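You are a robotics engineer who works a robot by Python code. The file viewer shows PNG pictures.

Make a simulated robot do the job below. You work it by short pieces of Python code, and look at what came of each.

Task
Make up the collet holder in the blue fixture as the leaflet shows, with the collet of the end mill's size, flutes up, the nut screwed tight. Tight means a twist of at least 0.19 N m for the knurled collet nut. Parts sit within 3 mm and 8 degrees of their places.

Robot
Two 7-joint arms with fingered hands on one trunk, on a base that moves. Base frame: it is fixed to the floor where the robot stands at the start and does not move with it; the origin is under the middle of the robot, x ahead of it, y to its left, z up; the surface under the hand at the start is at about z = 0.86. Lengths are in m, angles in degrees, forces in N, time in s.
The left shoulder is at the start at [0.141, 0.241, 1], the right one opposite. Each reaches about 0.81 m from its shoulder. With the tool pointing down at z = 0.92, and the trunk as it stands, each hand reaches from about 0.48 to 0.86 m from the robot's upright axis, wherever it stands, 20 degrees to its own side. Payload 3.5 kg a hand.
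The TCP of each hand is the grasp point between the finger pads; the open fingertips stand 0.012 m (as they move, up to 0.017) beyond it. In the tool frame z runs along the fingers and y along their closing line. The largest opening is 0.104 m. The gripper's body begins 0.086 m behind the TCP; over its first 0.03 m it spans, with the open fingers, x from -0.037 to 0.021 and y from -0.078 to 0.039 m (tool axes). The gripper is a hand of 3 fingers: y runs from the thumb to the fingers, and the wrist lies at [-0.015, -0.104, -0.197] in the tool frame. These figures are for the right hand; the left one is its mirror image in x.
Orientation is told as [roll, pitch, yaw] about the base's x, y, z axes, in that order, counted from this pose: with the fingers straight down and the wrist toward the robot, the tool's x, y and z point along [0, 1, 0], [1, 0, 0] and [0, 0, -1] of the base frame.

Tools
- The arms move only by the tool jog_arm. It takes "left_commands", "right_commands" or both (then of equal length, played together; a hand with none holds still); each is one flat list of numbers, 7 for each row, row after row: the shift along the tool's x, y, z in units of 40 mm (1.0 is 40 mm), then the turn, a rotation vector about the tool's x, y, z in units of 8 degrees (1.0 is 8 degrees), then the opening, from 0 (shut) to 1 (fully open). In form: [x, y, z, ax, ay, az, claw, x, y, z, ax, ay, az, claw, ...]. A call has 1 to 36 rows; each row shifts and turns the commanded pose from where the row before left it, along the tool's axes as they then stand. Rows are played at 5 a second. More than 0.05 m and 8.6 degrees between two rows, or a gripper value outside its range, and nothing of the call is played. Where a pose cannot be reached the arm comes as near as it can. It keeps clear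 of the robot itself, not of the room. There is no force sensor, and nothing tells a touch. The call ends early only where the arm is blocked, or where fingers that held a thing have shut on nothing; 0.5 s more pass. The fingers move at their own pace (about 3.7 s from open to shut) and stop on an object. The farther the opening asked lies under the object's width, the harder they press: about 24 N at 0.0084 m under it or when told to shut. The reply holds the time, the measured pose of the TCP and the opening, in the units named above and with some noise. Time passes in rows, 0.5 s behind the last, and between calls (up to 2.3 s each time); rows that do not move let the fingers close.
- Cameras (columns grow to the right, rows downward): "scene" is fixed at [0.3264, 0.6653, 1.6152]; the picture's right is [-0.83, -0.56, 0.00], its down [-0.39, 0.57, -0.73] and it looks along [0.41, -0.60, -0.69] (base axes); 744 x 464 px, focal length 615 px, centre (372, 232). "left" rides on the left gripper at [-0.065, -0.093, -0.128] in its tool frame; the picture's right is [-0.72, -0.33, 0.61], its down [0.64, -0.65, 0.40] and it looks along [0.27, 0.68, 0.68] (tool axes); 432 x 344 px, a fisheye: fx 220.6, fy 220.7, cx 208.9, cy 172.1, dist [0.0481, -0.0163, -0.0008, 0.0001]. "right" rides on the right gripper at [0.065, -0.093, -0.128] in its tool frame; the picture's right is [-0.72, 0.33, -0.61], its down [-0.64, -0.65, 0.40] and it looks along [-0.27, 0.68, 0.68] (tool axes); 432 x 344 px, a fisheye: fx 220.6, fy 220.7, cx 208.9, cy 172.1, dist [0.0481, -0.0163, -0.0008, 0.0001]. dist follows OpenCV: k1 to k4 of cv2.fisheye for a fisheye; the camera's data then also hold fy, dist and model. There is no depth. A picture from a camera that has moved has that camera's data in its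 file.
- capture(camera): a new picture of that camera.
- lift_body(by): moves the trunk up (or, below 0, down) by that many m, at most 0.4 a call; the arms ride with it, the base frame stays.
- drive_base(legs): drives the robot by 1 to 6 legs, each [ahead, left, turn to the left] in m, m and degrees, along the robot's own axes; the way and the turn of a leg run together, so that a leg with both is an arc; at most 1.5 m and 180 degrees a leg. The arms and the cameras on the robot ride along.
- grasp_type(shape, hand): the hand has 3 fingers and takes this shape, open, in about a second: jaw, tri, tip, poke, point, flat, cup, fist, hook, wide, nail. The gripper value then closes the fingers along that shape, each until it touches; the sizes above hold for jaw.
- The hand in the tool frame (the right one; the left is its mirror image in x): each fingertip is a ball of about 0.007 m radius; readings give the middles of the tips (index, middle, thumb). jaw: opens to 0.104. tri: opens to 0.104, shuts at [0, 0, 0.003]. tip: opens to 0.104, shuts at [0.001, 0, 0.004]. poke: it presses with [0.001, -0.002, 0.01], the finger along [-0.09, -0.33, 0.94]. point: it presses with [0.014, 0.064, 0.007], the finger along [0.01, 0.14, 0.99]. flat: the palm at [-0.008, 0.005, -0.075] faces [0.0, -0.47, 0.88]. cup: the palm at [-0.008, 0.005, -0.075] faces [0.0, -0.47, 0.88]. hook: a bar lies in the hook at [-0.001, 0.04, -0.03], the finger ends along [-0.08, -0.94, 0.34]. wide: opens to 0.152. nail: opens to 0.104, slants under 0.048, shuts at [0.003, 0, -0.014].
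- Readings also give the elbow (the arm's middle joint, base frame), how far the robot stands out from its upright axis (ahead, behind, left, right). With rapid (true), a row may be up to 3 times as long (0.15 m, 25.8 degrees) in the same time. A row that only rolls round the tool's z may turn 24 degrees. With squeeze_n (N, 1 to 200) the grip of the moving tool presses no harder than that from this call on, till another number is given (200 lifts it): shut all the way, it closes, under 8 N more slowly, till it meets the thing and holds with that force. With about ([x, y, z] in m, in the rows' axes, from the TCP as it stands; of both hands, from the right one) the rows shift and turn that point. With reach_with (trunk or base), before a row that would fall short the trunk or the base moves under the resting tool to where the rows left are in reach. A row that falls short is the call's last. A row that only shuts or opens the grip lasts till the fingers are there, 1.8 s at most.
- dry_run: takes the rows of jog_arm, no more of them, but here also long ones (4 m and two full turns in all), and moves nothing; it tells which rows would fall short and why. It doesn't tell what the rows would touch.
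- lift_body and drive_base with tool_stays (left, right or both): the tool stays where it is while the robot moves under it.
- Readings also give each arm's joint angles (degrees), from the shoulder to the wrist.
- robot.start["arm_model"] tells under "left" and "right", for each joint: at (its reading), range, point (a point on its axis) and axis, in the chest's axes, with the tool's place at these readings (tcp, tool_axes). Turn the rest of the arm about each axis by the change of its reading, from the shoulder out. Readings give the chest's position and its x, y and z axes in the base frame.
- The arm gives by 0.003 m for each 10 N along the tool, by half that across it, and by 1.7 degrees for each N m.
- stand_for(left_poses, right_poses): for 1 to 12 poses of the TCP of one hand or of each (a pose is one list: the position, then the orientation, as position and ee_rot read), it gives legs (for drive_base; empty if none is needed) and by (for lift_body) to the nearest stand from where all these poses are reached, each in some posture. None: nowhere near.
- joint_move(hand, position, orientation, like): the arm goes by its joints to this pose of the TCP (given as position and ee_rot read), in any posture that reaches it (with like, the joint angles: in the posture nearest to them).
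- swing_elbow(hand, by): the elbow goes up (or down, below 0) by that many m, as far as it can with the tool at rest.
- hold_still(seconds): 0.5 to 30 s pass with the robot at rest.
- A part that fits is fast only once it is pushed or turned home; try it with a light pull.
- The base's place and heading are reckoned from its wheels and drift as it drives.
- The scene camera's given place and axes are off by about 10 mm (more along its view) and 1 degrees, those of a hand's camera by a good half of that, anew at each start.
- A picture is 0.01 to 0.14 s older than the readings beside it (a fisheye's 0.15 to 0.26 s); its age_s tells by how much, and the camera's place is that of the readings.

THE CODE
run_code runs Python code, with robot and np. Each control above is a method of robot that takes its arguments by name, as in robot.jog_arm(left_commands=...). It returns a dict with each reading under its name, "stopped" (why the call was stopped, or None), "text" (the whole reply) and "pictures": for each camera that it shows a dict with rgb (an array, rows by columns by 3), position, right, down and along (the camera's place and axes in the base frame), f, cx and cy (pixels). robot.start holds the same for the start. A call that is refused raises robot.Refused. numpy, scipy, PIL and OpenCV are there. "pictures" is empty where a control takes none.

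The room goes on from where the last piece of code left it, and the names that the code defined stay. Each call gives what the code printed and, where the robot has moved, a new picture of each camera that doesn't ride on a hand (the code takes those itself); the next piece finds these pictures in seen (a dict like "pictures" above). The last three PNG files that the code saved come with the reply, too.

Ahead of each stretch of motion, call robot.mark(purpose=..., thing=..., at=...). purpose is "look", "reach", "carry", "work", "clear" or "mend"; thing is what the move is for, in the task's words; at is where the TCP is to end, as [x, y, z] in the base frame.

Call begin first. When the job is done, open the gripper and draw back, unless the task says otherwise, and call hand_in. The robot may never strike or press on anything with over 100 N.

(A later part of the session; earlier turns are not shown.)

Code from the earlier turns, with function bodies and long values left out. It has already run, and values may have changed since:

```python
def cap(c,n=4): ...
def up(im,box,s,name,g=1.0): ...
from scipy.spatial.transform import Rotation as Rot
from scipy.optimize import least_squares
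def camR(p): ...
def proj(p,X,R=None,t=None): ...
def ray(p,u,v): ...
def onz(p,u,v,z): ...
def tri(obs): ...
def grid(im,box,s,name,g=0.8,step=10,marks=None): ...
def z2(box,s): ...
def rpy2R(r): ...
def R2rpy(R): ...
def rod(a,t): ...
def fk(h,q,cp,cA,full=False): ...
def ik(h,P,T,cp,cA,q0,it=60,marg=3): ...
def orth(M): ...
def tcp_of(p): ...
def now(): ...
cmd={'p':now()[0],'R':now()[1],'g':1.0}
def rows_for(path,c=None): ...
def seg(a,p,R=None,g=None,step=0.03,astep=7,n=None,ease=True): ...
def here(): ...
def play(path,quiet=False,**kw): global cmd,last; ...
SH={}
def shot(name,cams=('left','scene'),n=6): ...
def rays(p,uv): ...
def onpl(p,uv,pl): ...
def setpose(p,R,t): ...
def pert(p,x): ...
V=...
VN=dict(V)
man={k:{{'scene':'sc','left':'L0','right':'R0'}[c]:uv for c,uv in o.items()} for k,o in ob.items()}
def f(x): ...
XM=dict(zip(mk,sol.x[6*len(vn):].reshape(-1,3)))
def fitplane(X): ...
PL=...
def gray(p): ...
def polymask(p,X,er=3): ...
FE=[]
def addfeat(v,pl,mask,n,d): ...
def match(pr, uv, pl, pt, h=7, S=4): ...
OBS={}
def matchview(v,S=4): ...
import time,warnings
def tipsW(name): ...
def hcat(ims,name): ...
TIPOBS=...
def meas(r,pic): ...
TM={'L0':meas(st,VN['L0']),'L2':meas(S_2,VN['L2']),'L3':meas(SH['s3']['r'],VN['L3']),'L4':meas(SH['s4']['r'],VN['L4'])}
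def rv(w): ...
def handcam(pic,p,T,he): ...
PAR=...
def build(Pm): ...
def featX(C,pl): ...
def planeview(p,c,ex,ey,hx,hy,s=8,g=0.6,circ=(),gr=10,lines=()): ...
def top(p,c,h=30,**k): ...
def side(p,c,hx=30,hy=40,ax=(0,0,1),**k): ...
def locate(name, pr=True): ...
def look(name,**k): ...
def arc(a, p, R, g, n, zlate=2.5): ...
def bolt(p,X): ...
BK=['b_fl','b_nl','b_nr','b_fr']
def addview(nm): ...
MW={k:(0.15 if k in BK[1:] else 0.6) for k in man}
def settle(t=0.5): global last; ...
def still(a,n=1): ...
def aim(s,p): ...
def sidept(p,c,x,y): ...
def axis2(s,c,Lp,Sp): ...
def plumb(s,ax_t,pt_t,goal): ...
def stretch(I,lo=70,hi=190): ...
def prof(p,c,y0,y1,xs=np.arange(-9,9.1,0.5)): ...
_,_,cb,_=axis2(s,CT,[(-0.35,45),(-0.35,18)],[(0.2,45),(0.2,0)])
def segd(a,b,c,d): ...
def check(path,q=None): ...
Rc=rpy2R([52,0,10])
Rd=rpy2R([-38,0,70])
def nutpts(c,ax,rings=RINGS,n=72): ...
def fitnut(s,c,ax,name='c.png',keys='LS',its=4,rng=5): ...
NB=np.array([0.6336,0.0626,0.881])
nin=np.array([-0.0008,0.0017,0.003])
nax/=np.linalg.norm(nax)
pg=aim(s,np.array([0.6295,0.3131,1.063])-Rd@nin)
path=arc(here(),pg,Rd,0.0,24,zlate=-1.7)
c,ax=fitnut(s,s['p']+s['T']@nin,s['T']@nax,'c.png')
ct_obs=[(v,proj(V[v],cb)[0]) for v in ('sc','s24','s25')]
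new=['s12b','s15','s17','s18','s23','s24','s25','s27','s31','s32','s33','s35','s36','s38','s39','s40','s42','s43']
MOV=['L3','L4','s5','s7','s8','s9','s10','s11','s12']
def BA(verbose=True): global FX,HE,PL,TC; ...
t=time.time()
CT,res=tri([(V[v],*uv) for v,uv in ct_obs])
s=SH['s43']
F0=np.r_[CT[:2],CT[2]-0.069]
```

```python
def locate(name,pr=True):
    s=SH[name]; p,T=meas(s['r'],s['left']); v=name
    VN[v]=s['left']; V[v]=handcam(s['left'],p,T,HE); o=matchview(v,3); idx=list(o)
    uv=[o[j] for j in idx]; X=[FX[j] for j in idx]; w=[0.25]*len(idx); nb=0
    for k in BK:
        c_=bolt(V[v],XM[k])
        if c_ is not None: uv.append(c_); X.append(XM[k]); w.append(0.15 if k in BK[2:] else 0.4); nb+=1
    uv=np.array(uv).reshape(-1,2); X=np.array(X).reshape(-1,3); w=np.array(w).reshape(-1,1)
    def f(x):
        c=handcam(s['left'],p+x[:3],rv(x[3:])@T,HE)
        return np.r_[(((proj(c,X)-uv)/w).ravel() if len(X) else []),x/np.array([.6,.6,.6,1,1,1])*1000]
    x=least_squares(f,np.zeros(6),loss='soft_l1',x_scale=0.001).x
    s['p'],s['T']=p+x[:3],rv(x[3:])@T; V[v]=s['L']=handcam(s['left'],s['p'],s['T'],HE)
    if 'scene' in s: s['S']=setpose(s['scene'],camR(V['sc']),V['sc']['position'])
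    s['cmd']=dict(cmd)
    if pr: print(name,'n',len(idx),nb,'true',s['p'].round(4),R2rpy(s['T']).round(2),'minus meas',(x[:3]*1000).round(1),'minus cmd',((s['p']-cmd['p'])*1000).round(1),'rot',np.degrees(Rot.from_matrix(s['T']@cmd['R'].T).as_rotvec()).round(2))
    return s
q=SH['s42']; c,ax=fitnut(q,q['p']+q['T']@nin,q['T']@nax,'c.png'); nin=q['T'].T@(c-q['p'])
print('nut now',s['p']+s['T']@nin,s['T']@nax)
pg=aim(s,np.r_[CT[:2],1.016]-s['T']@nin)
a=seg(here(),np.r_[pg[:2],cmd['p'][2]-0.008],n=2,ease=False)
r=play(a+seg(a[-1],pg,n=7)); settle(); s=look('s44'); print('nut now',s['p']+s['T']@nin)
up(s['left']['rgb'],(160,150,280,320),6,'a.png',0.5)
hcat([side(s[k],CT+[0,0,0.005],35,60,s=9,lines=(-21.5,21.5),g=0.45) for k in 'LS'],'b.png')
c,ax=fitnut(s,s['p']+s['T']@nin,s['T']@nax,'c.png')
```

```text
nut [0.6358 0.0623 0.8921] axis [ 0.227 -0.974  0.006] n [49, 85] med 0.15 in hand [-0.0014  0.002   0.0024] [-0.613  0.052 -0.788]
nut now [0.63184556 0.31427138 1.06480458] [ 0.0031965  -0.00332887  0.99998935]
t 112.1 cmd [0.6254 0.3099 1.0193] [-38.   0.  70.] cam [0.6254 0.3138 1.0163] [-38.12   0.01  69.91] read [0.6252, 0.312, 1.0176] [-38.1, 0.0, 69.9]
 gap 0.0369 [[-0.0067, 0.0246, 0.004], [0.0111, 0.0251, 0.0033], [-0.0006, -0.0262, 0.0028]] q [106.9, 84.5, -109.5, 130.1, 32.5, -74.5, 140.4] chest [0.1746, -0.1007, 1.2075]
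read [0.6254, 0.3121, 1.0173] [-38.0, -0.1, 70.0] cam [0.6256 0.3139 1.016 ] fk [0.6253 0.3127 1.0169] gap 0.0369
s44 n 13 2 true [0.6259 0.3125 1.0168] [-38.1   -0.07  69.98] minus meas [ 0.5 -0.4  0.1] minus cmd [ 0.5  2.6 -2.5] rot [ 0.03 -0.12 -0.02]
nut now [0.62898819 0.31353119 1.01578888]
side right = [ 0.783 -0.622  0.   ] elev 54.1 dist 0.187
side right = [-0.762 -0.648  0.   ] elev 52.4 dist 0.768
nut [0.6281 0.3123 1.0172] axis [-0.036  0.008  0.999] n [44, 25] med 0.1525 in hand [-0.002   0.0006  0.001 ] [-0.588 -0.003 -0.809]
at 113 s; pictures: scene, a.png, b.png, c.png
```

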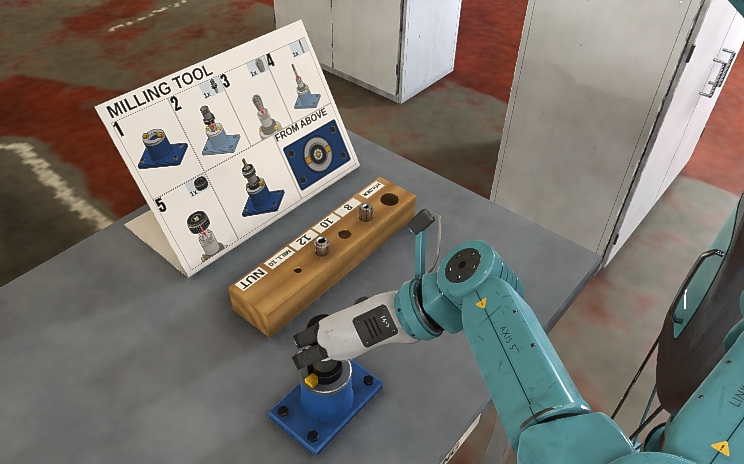

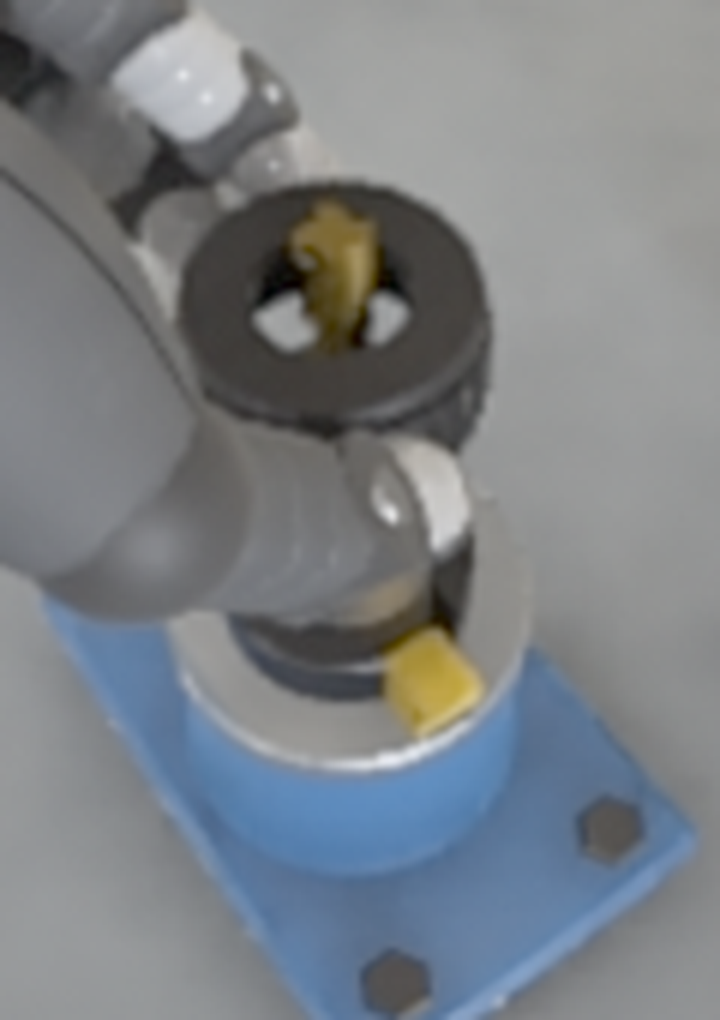

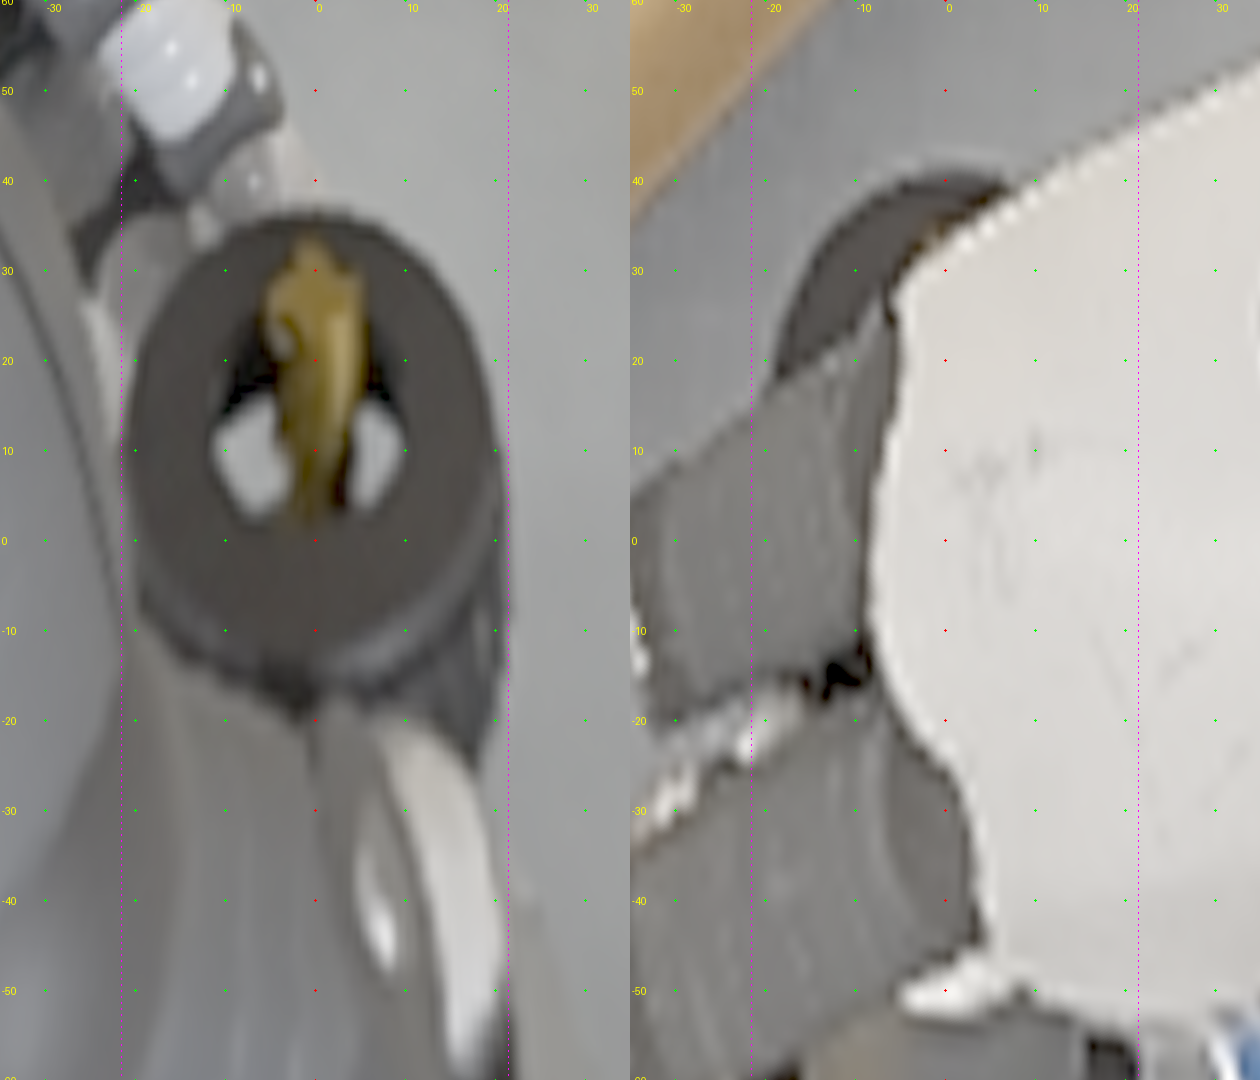

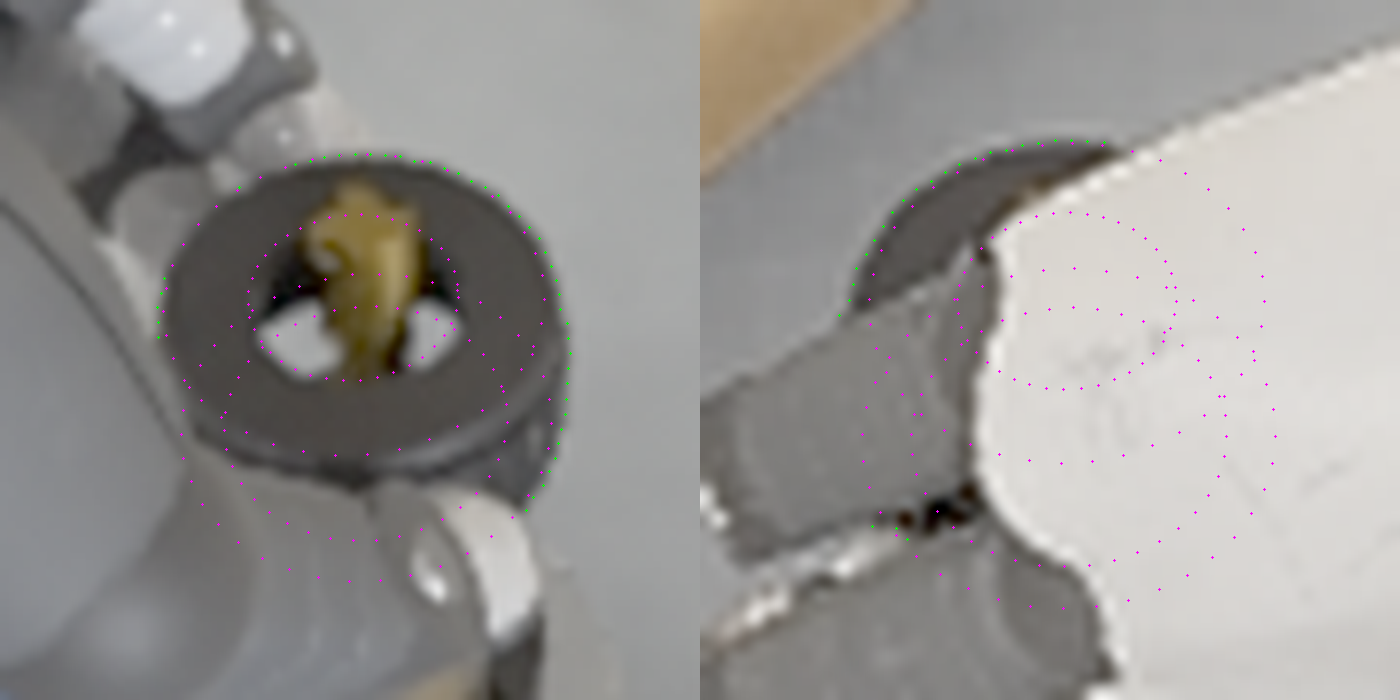

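```python
nin=np.array([-0.0017,0.0013,0.0017])
p1=cmd['p']+[0.0009,-0.0003,0]
r=play([(p1+[0,0,-z],Rd,0.0) for z in(0.002,0.006,0.010,0.0125,0.0145,0.016,0.017)]); settle(); s=look('s45'); print('nut now',s['p']+s['T']@nin)
hcat([side(s[k],CT+[0,0,0.005],35,60,s=9,lines=(-21.5,21.5),g=0.45) for k in 'LS'],'b.png')
c,ax=fitnut(s,s['p']+s['T']@nin,s['T']@nax,'c.png')
```

```text
t 114.2 cmd [0.6263 0.3096 1.0023] [-38.   0.  70.] cam [0.6279 0.3126 1.0001] [-38.12  -0.09  69.98] read [0.6266, 0.3111, 0.9996] [-38.1, -0.1, 69.9]
 gap 0.0369 [[-0.007, 0.0264, 0.0038], [0.0111, 0.0251, 0.0033], [0.0002, -0.0249, 0.0031]] q [104.4, 83.7, -110.7, 129.3, 29.4, -73.1, 142.9] chest [0.1746, -0.1006, 1.2075]
read [0.6266, 0.3111, 0.9995] [-38.0, -0.2, 70.1] cam [0.6279 0.3126 1.    ] fk [0.6257 0.3122 0.9996] gap 0.0369
s45 n 11 2 true [0.6266 0.3121 1.0001] [-38.07  -0.16  69.99] minus meas [-0.1  0.1  0.4] minus cmd [ 0.3  2.5 -2.3] rot [ 0.13 -0.12 -0.01]
nut now [0.62927166 0.31245695 0.99978529]
side right = [ 0.788 -0.615  0.   ] elev 50.7 dist 0.174
side right = [-0.762 -0.648  0.   ] elev 52.4 dist 0.768
nut [0.6295 0.3124 0.9993] axis [-0.071 -0.06   0.996] n [34, 18] med 0.1375 in hand [-0.0015  0.0013  0.0022] [-0.578 -0.078 -0.812]
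at 115 s; pictures: scene, b.png, c.png
```

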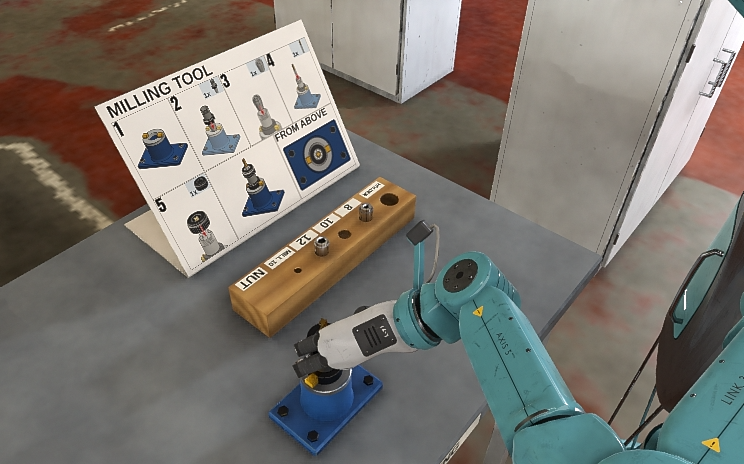

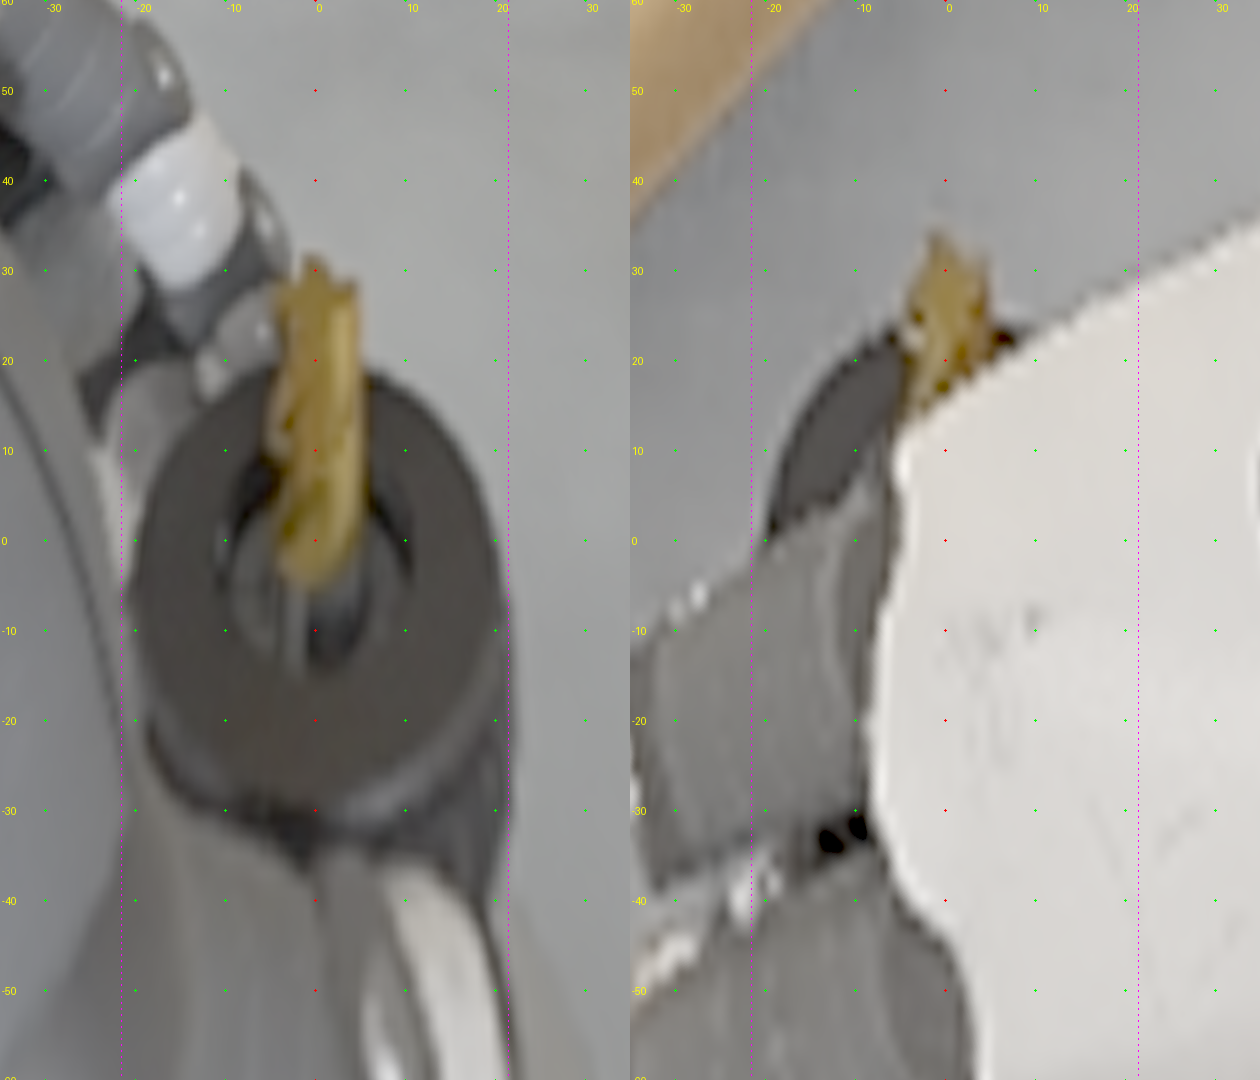

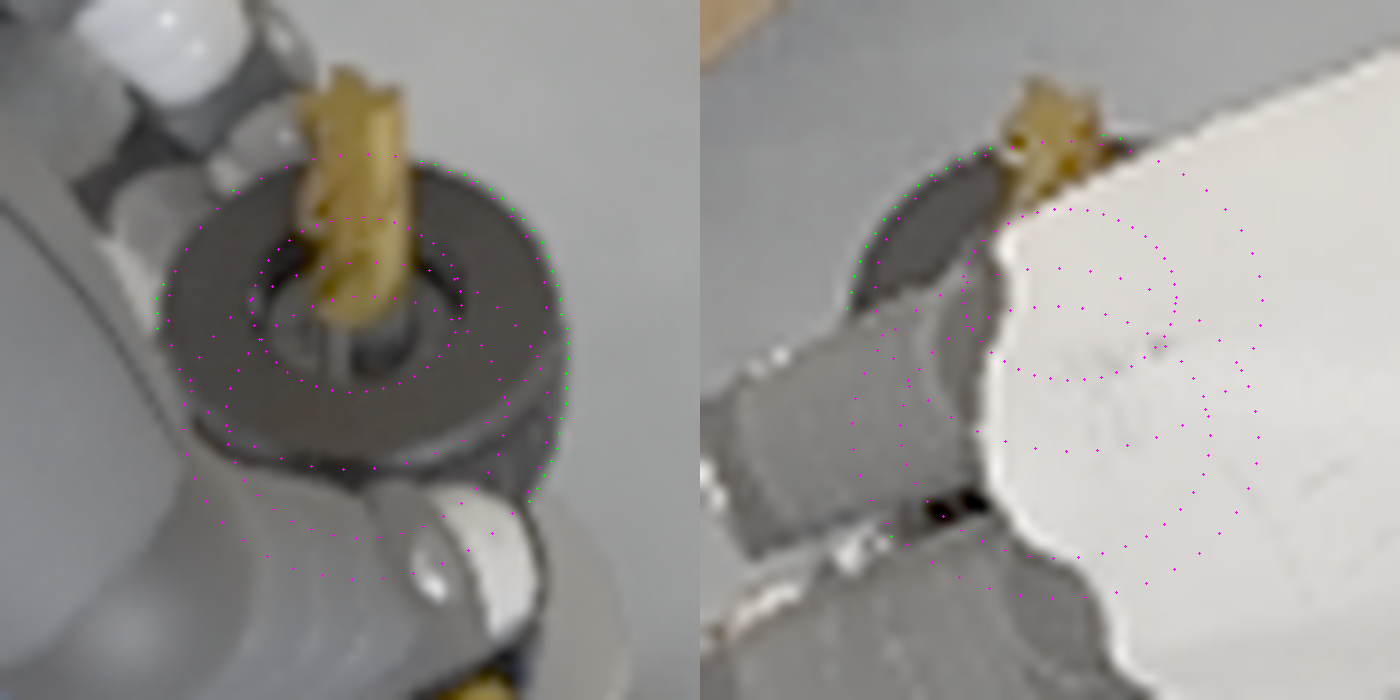

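```python
p1=cmd['p'].copy()
r=play([(p1+[0,0,-z],Rd,0.0) for z in(0.0015,0.003)]); settle(); s=look('s46'); print('nut now',s['p']+s['T']@nin)
hcat([side(s[k],CT+[0,0,0.005],35,60,s=9,lines=(-21.5,21.5),g=0.45) for k in 'LS'],'b.png')
hcat([up(SH[k]['left']['rgb'],(180,170,255,245),7,None,0.45) for k in('s44','s45','s46')],'a.png')
```

```text
t 115.3 cmd [0.6263 0.3096 0.9993] [-38.   0.  70.] cam [0.6262 0.3122 0.9972] [-38.13  -0.04  69.99] read [0.626, 0.3123, 0.9973] [-38.1, -0.1, 70.0]
 gap 0.0368 [[-0.0066, 0.0257, 0.0039], [0.0111, 0.0251, 0.0033], [-0.0017, -0.0247, 0.0034]] q [104.0, 83.6, -110.8, 129.1, 29.0, -72.8, 143.2] chest [0.1745, -0.1005, 1.2075]
read [0.6259, 0.3122, 0.9973] [-37.9, 0.0, 69.9] cam [0.6262 0.3121 0.9971] fk [0.6261 0.3124 0.997 ] gap 0.0366
s46 n 11 2 true [0.6269 0.3125 0.9977] [-38.06  -0.06  70.  ] minus meas [0.9 0.3 0.6] minus cmd [ 0.7  2.9 -1.6] rot [ 0.03 -0.08  0.  ]
nut now [0.62962863 0.31289298 0.99742985]
side right = [ 0.788 -0.615  0.   ] elev 50.5 dist 0.171
side right = [-0.762 -0.648  0.   ] elev 52.4 dist 0.768
at 116 s; pictures: scene, b.png, a.png
```

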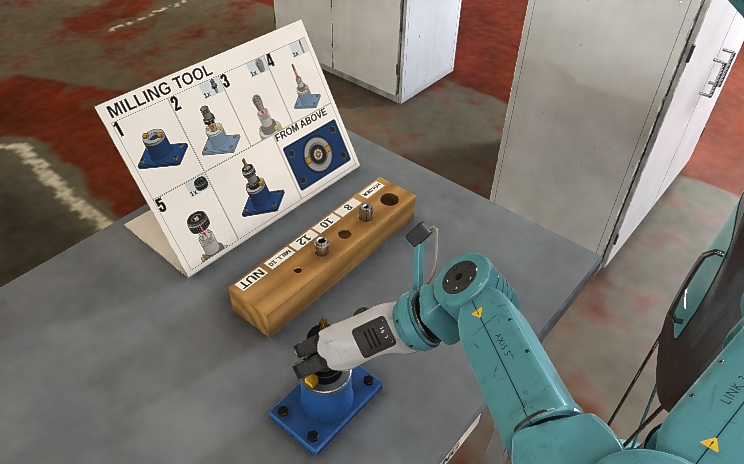

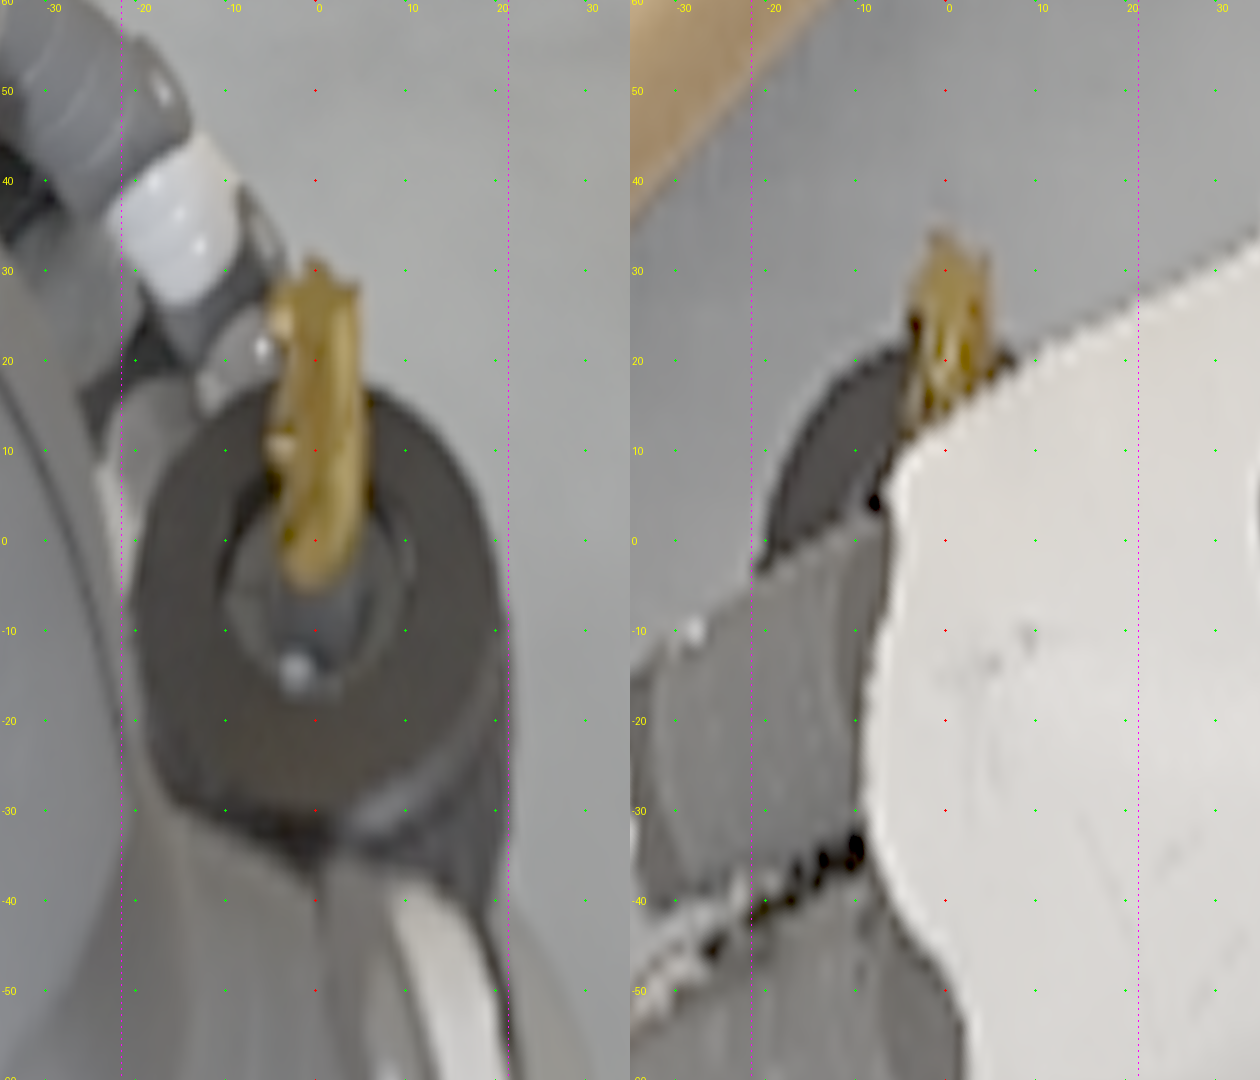

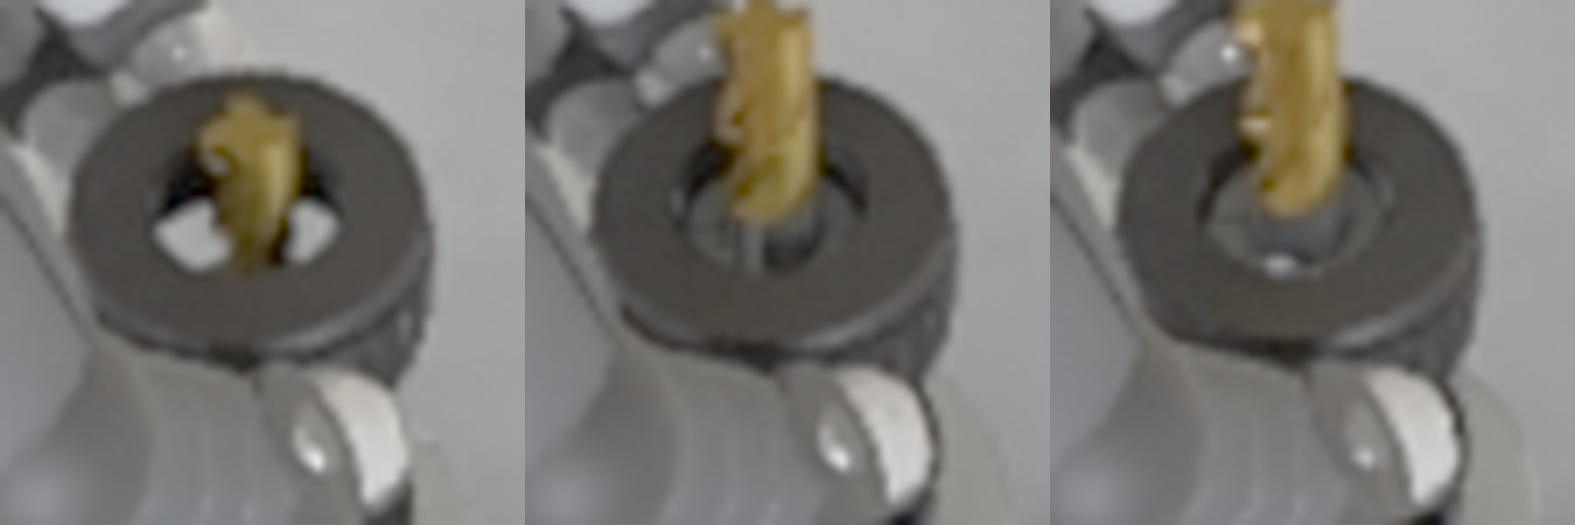

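```python
def turn(a,axp,deg,dz=0,g=None,step=7.5,ramp=3):
    p0,R0_,g0=a; n=max(1,int(np.ceil(abs(deg)/step+ramp-1))); w=np.ones(n)
    for i in range(min(ramp-1,n//2)): w[i]=w[-1-i]=(i+1)/ramp
    t=np.cumsum(w)/w.sum(); c=np.r_[axp[:2],0]; out=[]
    for u in t:
        D=rv([0,0,np.radians(deg*u)]); out.append((c+D@(p0-c)+[0,0,dz*u],D@R0_,g0 if g is None else g))
    return out
AX=CT-np.array([0.0005,0.0023,0])
t1=turn(here(),AX,-100,-0.001); print(len(t1),robot.dry_run(left_commands=rows_for(t1)[0])['text'])
q=check(t1[::3])
for y0,y1 in((90,-90),(100,-120),(120,-150)):
    pl=turn(here(),AX,-90,step=30,ramp=1); pl+=seg(pl[-1],np.r_[AX[:2],1.002],rpy2R([0,0,y0]),n=8,ease=False); pl+=turn(pl[-1],AX,y1-y0,step=20,ramp=1); pl+=turn(pl[-1],AX,y0-y1,step=30,ramp=1)
    try: print(y0,y1,len(pl),robot.dry_run(left_commands=rows_for(pl)[0])['text'])
    except robot.Refused as e: print(e)
```

```text
16 every row is in reach
left fingertips at the last pose, as now bent (base frame): [[0.647, 0.297, 0.997], [0.654, 0.309, 0.987], [0.606, 0.326, 0.995]]
[0.626 0.31  0.999] [-38.   0.  68.] e 0.0 q [ 104.   84. -111.  129.   30.  -71.  141.] forearm 0.205 hand 0.061 cam [0.558 0.227 1.144] wr [0.46 0.26 1.15] elz 1.2
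[0.626 0.311 0.999] [-38.   0.  49.] e 0.0001 q [ 105.   92. -110.  124.   38.  -47.  116.] forearm 0.204 hand 0.061 cam [0.535 0.254 1.144] wr [0.46 0.32 1.15] elz 1.2
[0.626 0.312 0.999] [-38.   0.  27.] e 0.0 q [ 103.   93. -108.  112.   75.  -29.   66.] forearm 0.203 hand 0.06 cam [0.521 0.293 1.143] wr [0.47 0.38 1.15] elz 1.2
[0.627 0.312 0.999] [-38.   0.   6.] e 0.0001 q [ 104.   88. -108.   95.  125.  -36.    5.] forearm 0.203 hand 0.059 cam [0.522 0.333 1.143] wr [0.51 0.43 1.14] elz 1.2
[0.628 0.313 0.998] [-38.   0. -16.] e 0.0 q [ 101.   76. -107.   74.  146.  -57.  -27.] forearm 0.202 hand 0.059 cam [0.538 0.371 1.143] wr [0.56 0.47 1.14] elz 1.2
[0.629 0.313 0.998] [-38.  -0. -30.] e 0.0 q [  98.   66. -106.   57.  151.  -74.  -41.] forearm 0.202 hand 0.059 cam [0.556 0.391 1.143] wr [0.6  0.48 1.14] elz 1.2
90 -90 26 every row is in reach
left fingertips at the last pose, as now bent (base frame): [[0.635, 0.339, 0.996], [0.618, 0.338, 0.997], [0.63, 0.288, 0.997]]
100 -120 30 every row is in reach
left fingertips at the last pose, as now bent (base frame): [[0.63, 0.339, 0.996], [0.614, 0.335, 0.997], [0.634, 0.288, 0.997]]
120 -150 34 every row is in reach
left fingertips at the last pose, as now bent (base frame): [[0.621, 0.338, 0.996], [0.607, 0.329, 0.997], [0.642, 0.292, 0.997]]
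at 116 s; pictures: scene
```

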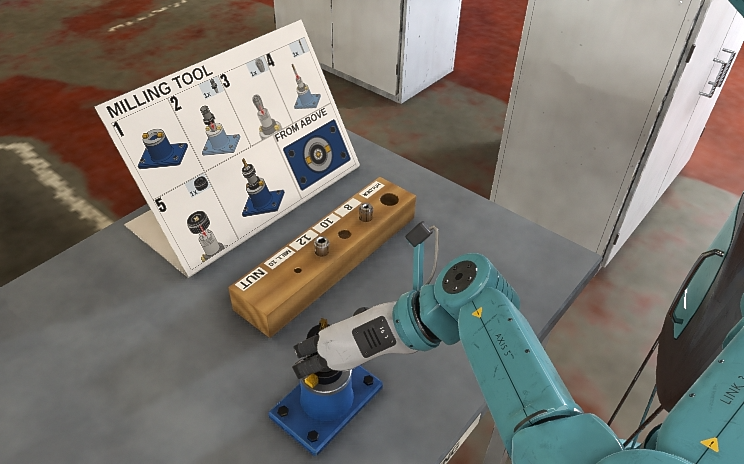

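```python
robot.mark(purpose='work',thing='collet nut',at=[0.629,0.315,0.997])
r=play(turn(here(),AX,-90,-0.001)); settle(); s=look('s47'); print('nut now',s['p']+s['T']@nin)
hcat([side(s[k],CT+[0,0,0.005],35,60,s=9,lines=(-21.5,21.5),g=0.45) for k in 'LS'],'b.png')
hcat([up(SH[k]['left']['rgb'],(170,160,265,295),6,None,0.45) for k in('s45','s46','s47')],'a.png')
```

```text
t 119.1 cmd [0.6282 0.3131 0.9983] [-38.   0. -20.] cam [0.6305 0.3142 0.998 ] [-38.15  -0.23 -20.13] read [0.6274, 0.3146, 0.9982] [-38.0, -0.2, -20.2]
 gap 0.0367 [[-0.0066, 0.0257, 0.0039], [0.0111, 0.0251, 0.0033], [-0.0017, -0.0247, 0.0034]] q [99.7, 73.3, -106.5, 68.3, 148.7, -62.6, -32.3] chest [0.1748, -0.1009, 1.2075]
read [0.6274, 0.3146, 0.9982] [-38.0, -0.1, -20.1] cam [0.6306 0.3143 0.9979] fk [0.6289 0.3146 0.9973] gap 0.0367
s47 n 69 3 true [0.6291 0.3155 0.9973] [-38.05  -0.15 -20.09] minus meas [ 0.1  1.  -0.5] minus cmd [ 0.9  2.4 -1. ] rot [-0.1  -0.13 -0.09]
nut now [0.6294798  0.3127845  0.99702776]
side right = [-0.616 -0.788  0.   ] elev 50.2 dist 0.171
side right = [-0.762 -0.648  0.   ] elev 52.4 dist 0.768
at 120 s; pictures: scene, b.png, a.png
```

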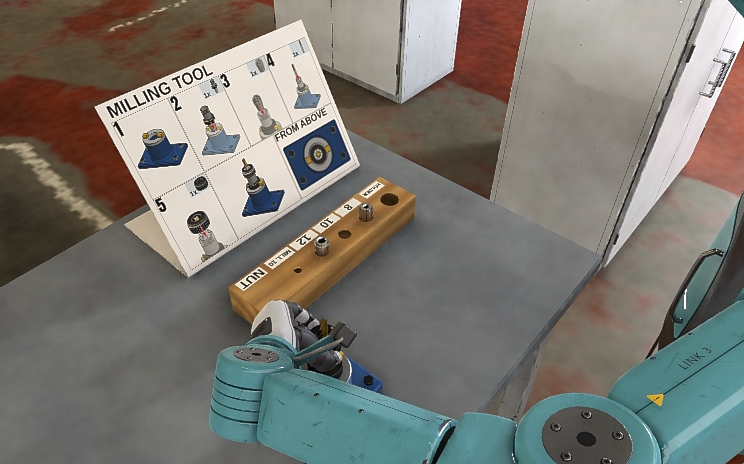

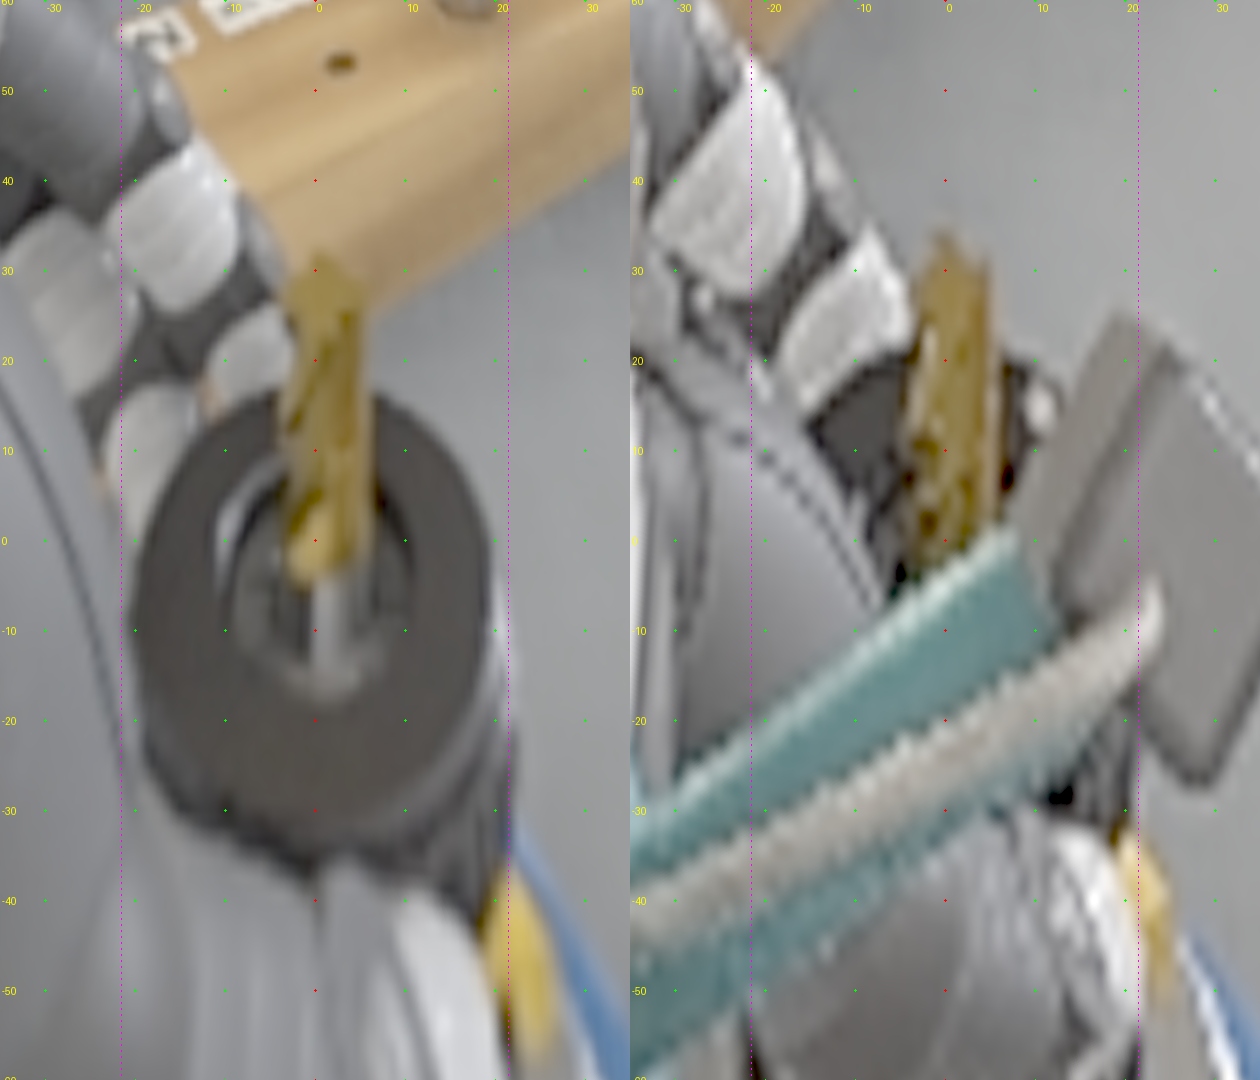

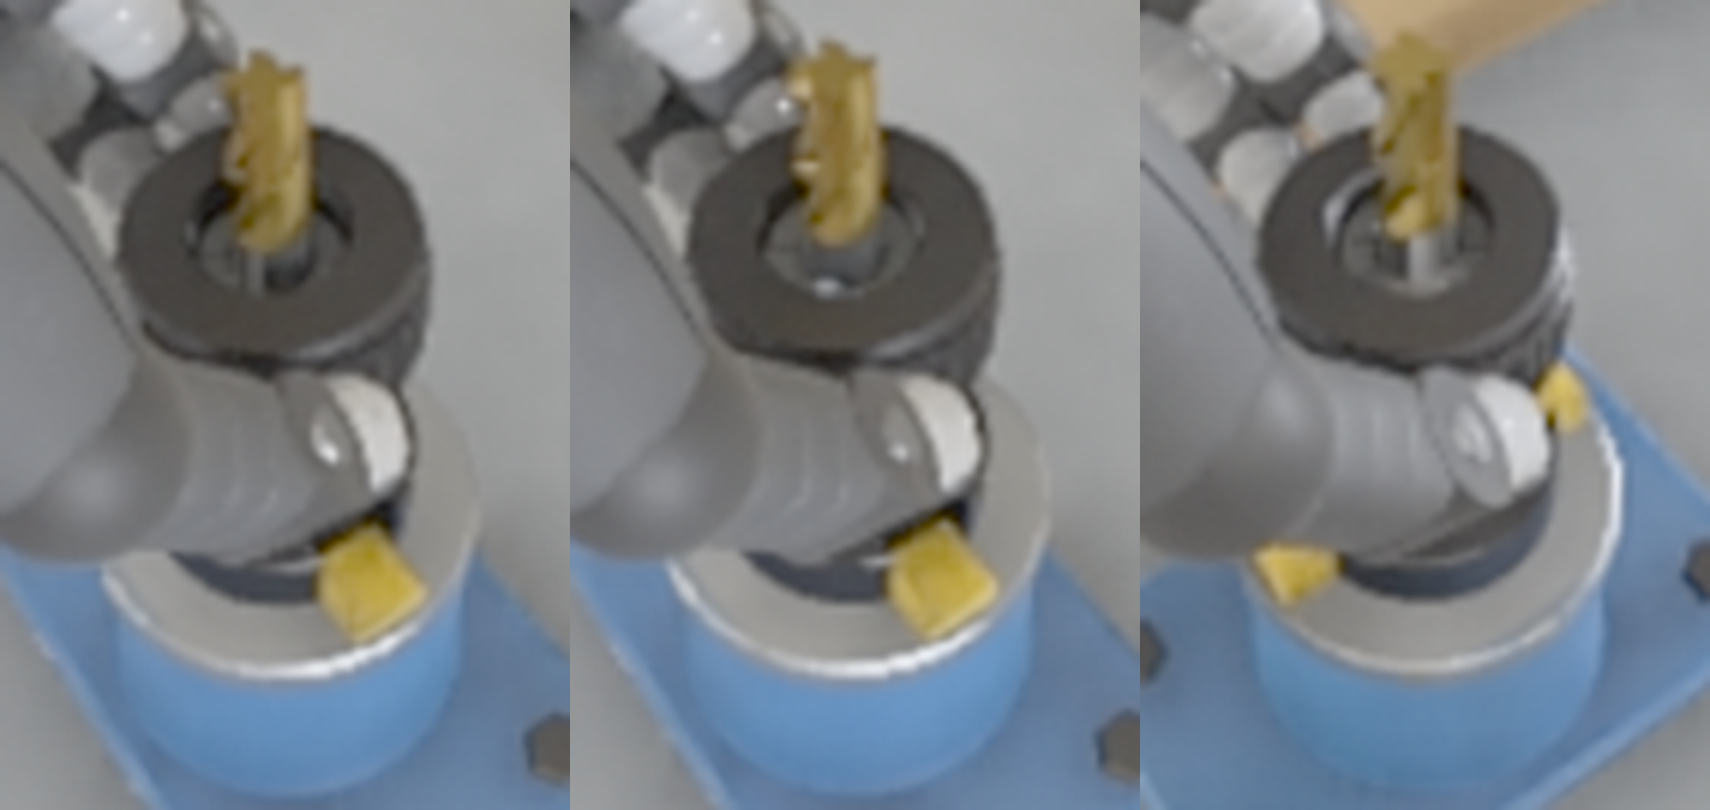

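```python
OFF=np.array([0.0006,0.002,-0.0023])
NC=np.array([0.001,0.0015,0.0])
def gp(yaw,z,g): 
    R=rpy2R([0,0,yaw]); return (np.r_[CT[:2],z]-R@NC-OFF,R,g)
p1=cmd['p']+[0,0,0.001]
a=[(p1,cmd['R'],0.0),(p1,cmd['R'],0.54)]
goal=gp(100,0.9995,0.54); n=22; w=np.ones(n); w[[0,-1]]=1/3; w[[1,-2]]=2/3; ts=np.cumsum(w)/w.sum()
a+=[(p1+(goal[0]-p1)*u,rpy2R([-38*(1-u)**1.5,0,-20+120*u]),0.54) for u in np.clip(ts,0,1)]
print(robot.dry_run(left_commands=rows_for(a)[0])['text'])
r=play(a); settle(); s=look('s48')
hcat([side(s[k],CT+[0,0,-0.005],45,60,s=8,lines=(-21.5,21.5),g=0.45) for k in 'LS'],'b.png')
c,ax=fitnut(s,np.r_[CT[:2],0.997],[0,0,1],'c.png')
```

```text
every row is in reach
left fingertips at the last pose, as now bent (base frame): [[0.631, 0.339, 0.996], [0.615, 0.335, 0.997], [0.635, 0.288, 0.997]]
t 125.8 cmd [0.6302 0.3094 1.0018] [  0.   0. 100.] cam [0.6313 0.3122 0.9986] [ -0.12  -0.08 100.23] read [0.6297, 0.3123, 0.9996] [-0.1, -0.1, 100.3]
 gap 0.0564 [[-0.0066, 0.0348, 0.004], [0.0106, 0.0347, 0.0042], [-0.0002, -0.0363, 0.0035]] q [110.7, 51.1, -110.7, 92.4, 73.7, -107.7, 137.7] chest [0.1749, -0.1013, 1.2062]
read [0.6298, 0.312, 0.9995] [0.0, -0.1, 100.3] cam [0.6314 0.312  0.9985] fk [0.6298 0.3107 0.9988] gap 0.0564
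s48 n 0 2 true [0.6312 0.3122 0.9986] [ -0.04  -0.07 100.17] minus meas [ 0.9  0.6 -0.3] minus cmd [ 1.   2.8 -3.2] rot [ 0.08 -0.03  0.17]
side right = [ 0.735  0.678 -0.   ] elev 47.0 dist 0.18
side right = [-0.762 -0.648  0.   ] elev 52.8 dist 0.776
nut [0.6296 0.3126 0.9972] axis [-0.027  0.068  0.997] n [31, 31] med 0.1925 in hand [0.0015 0.0007 0.0014] [ 0.014  0.073 -0.997]
at 126 s; pictures: scene, b.png, c.png
```

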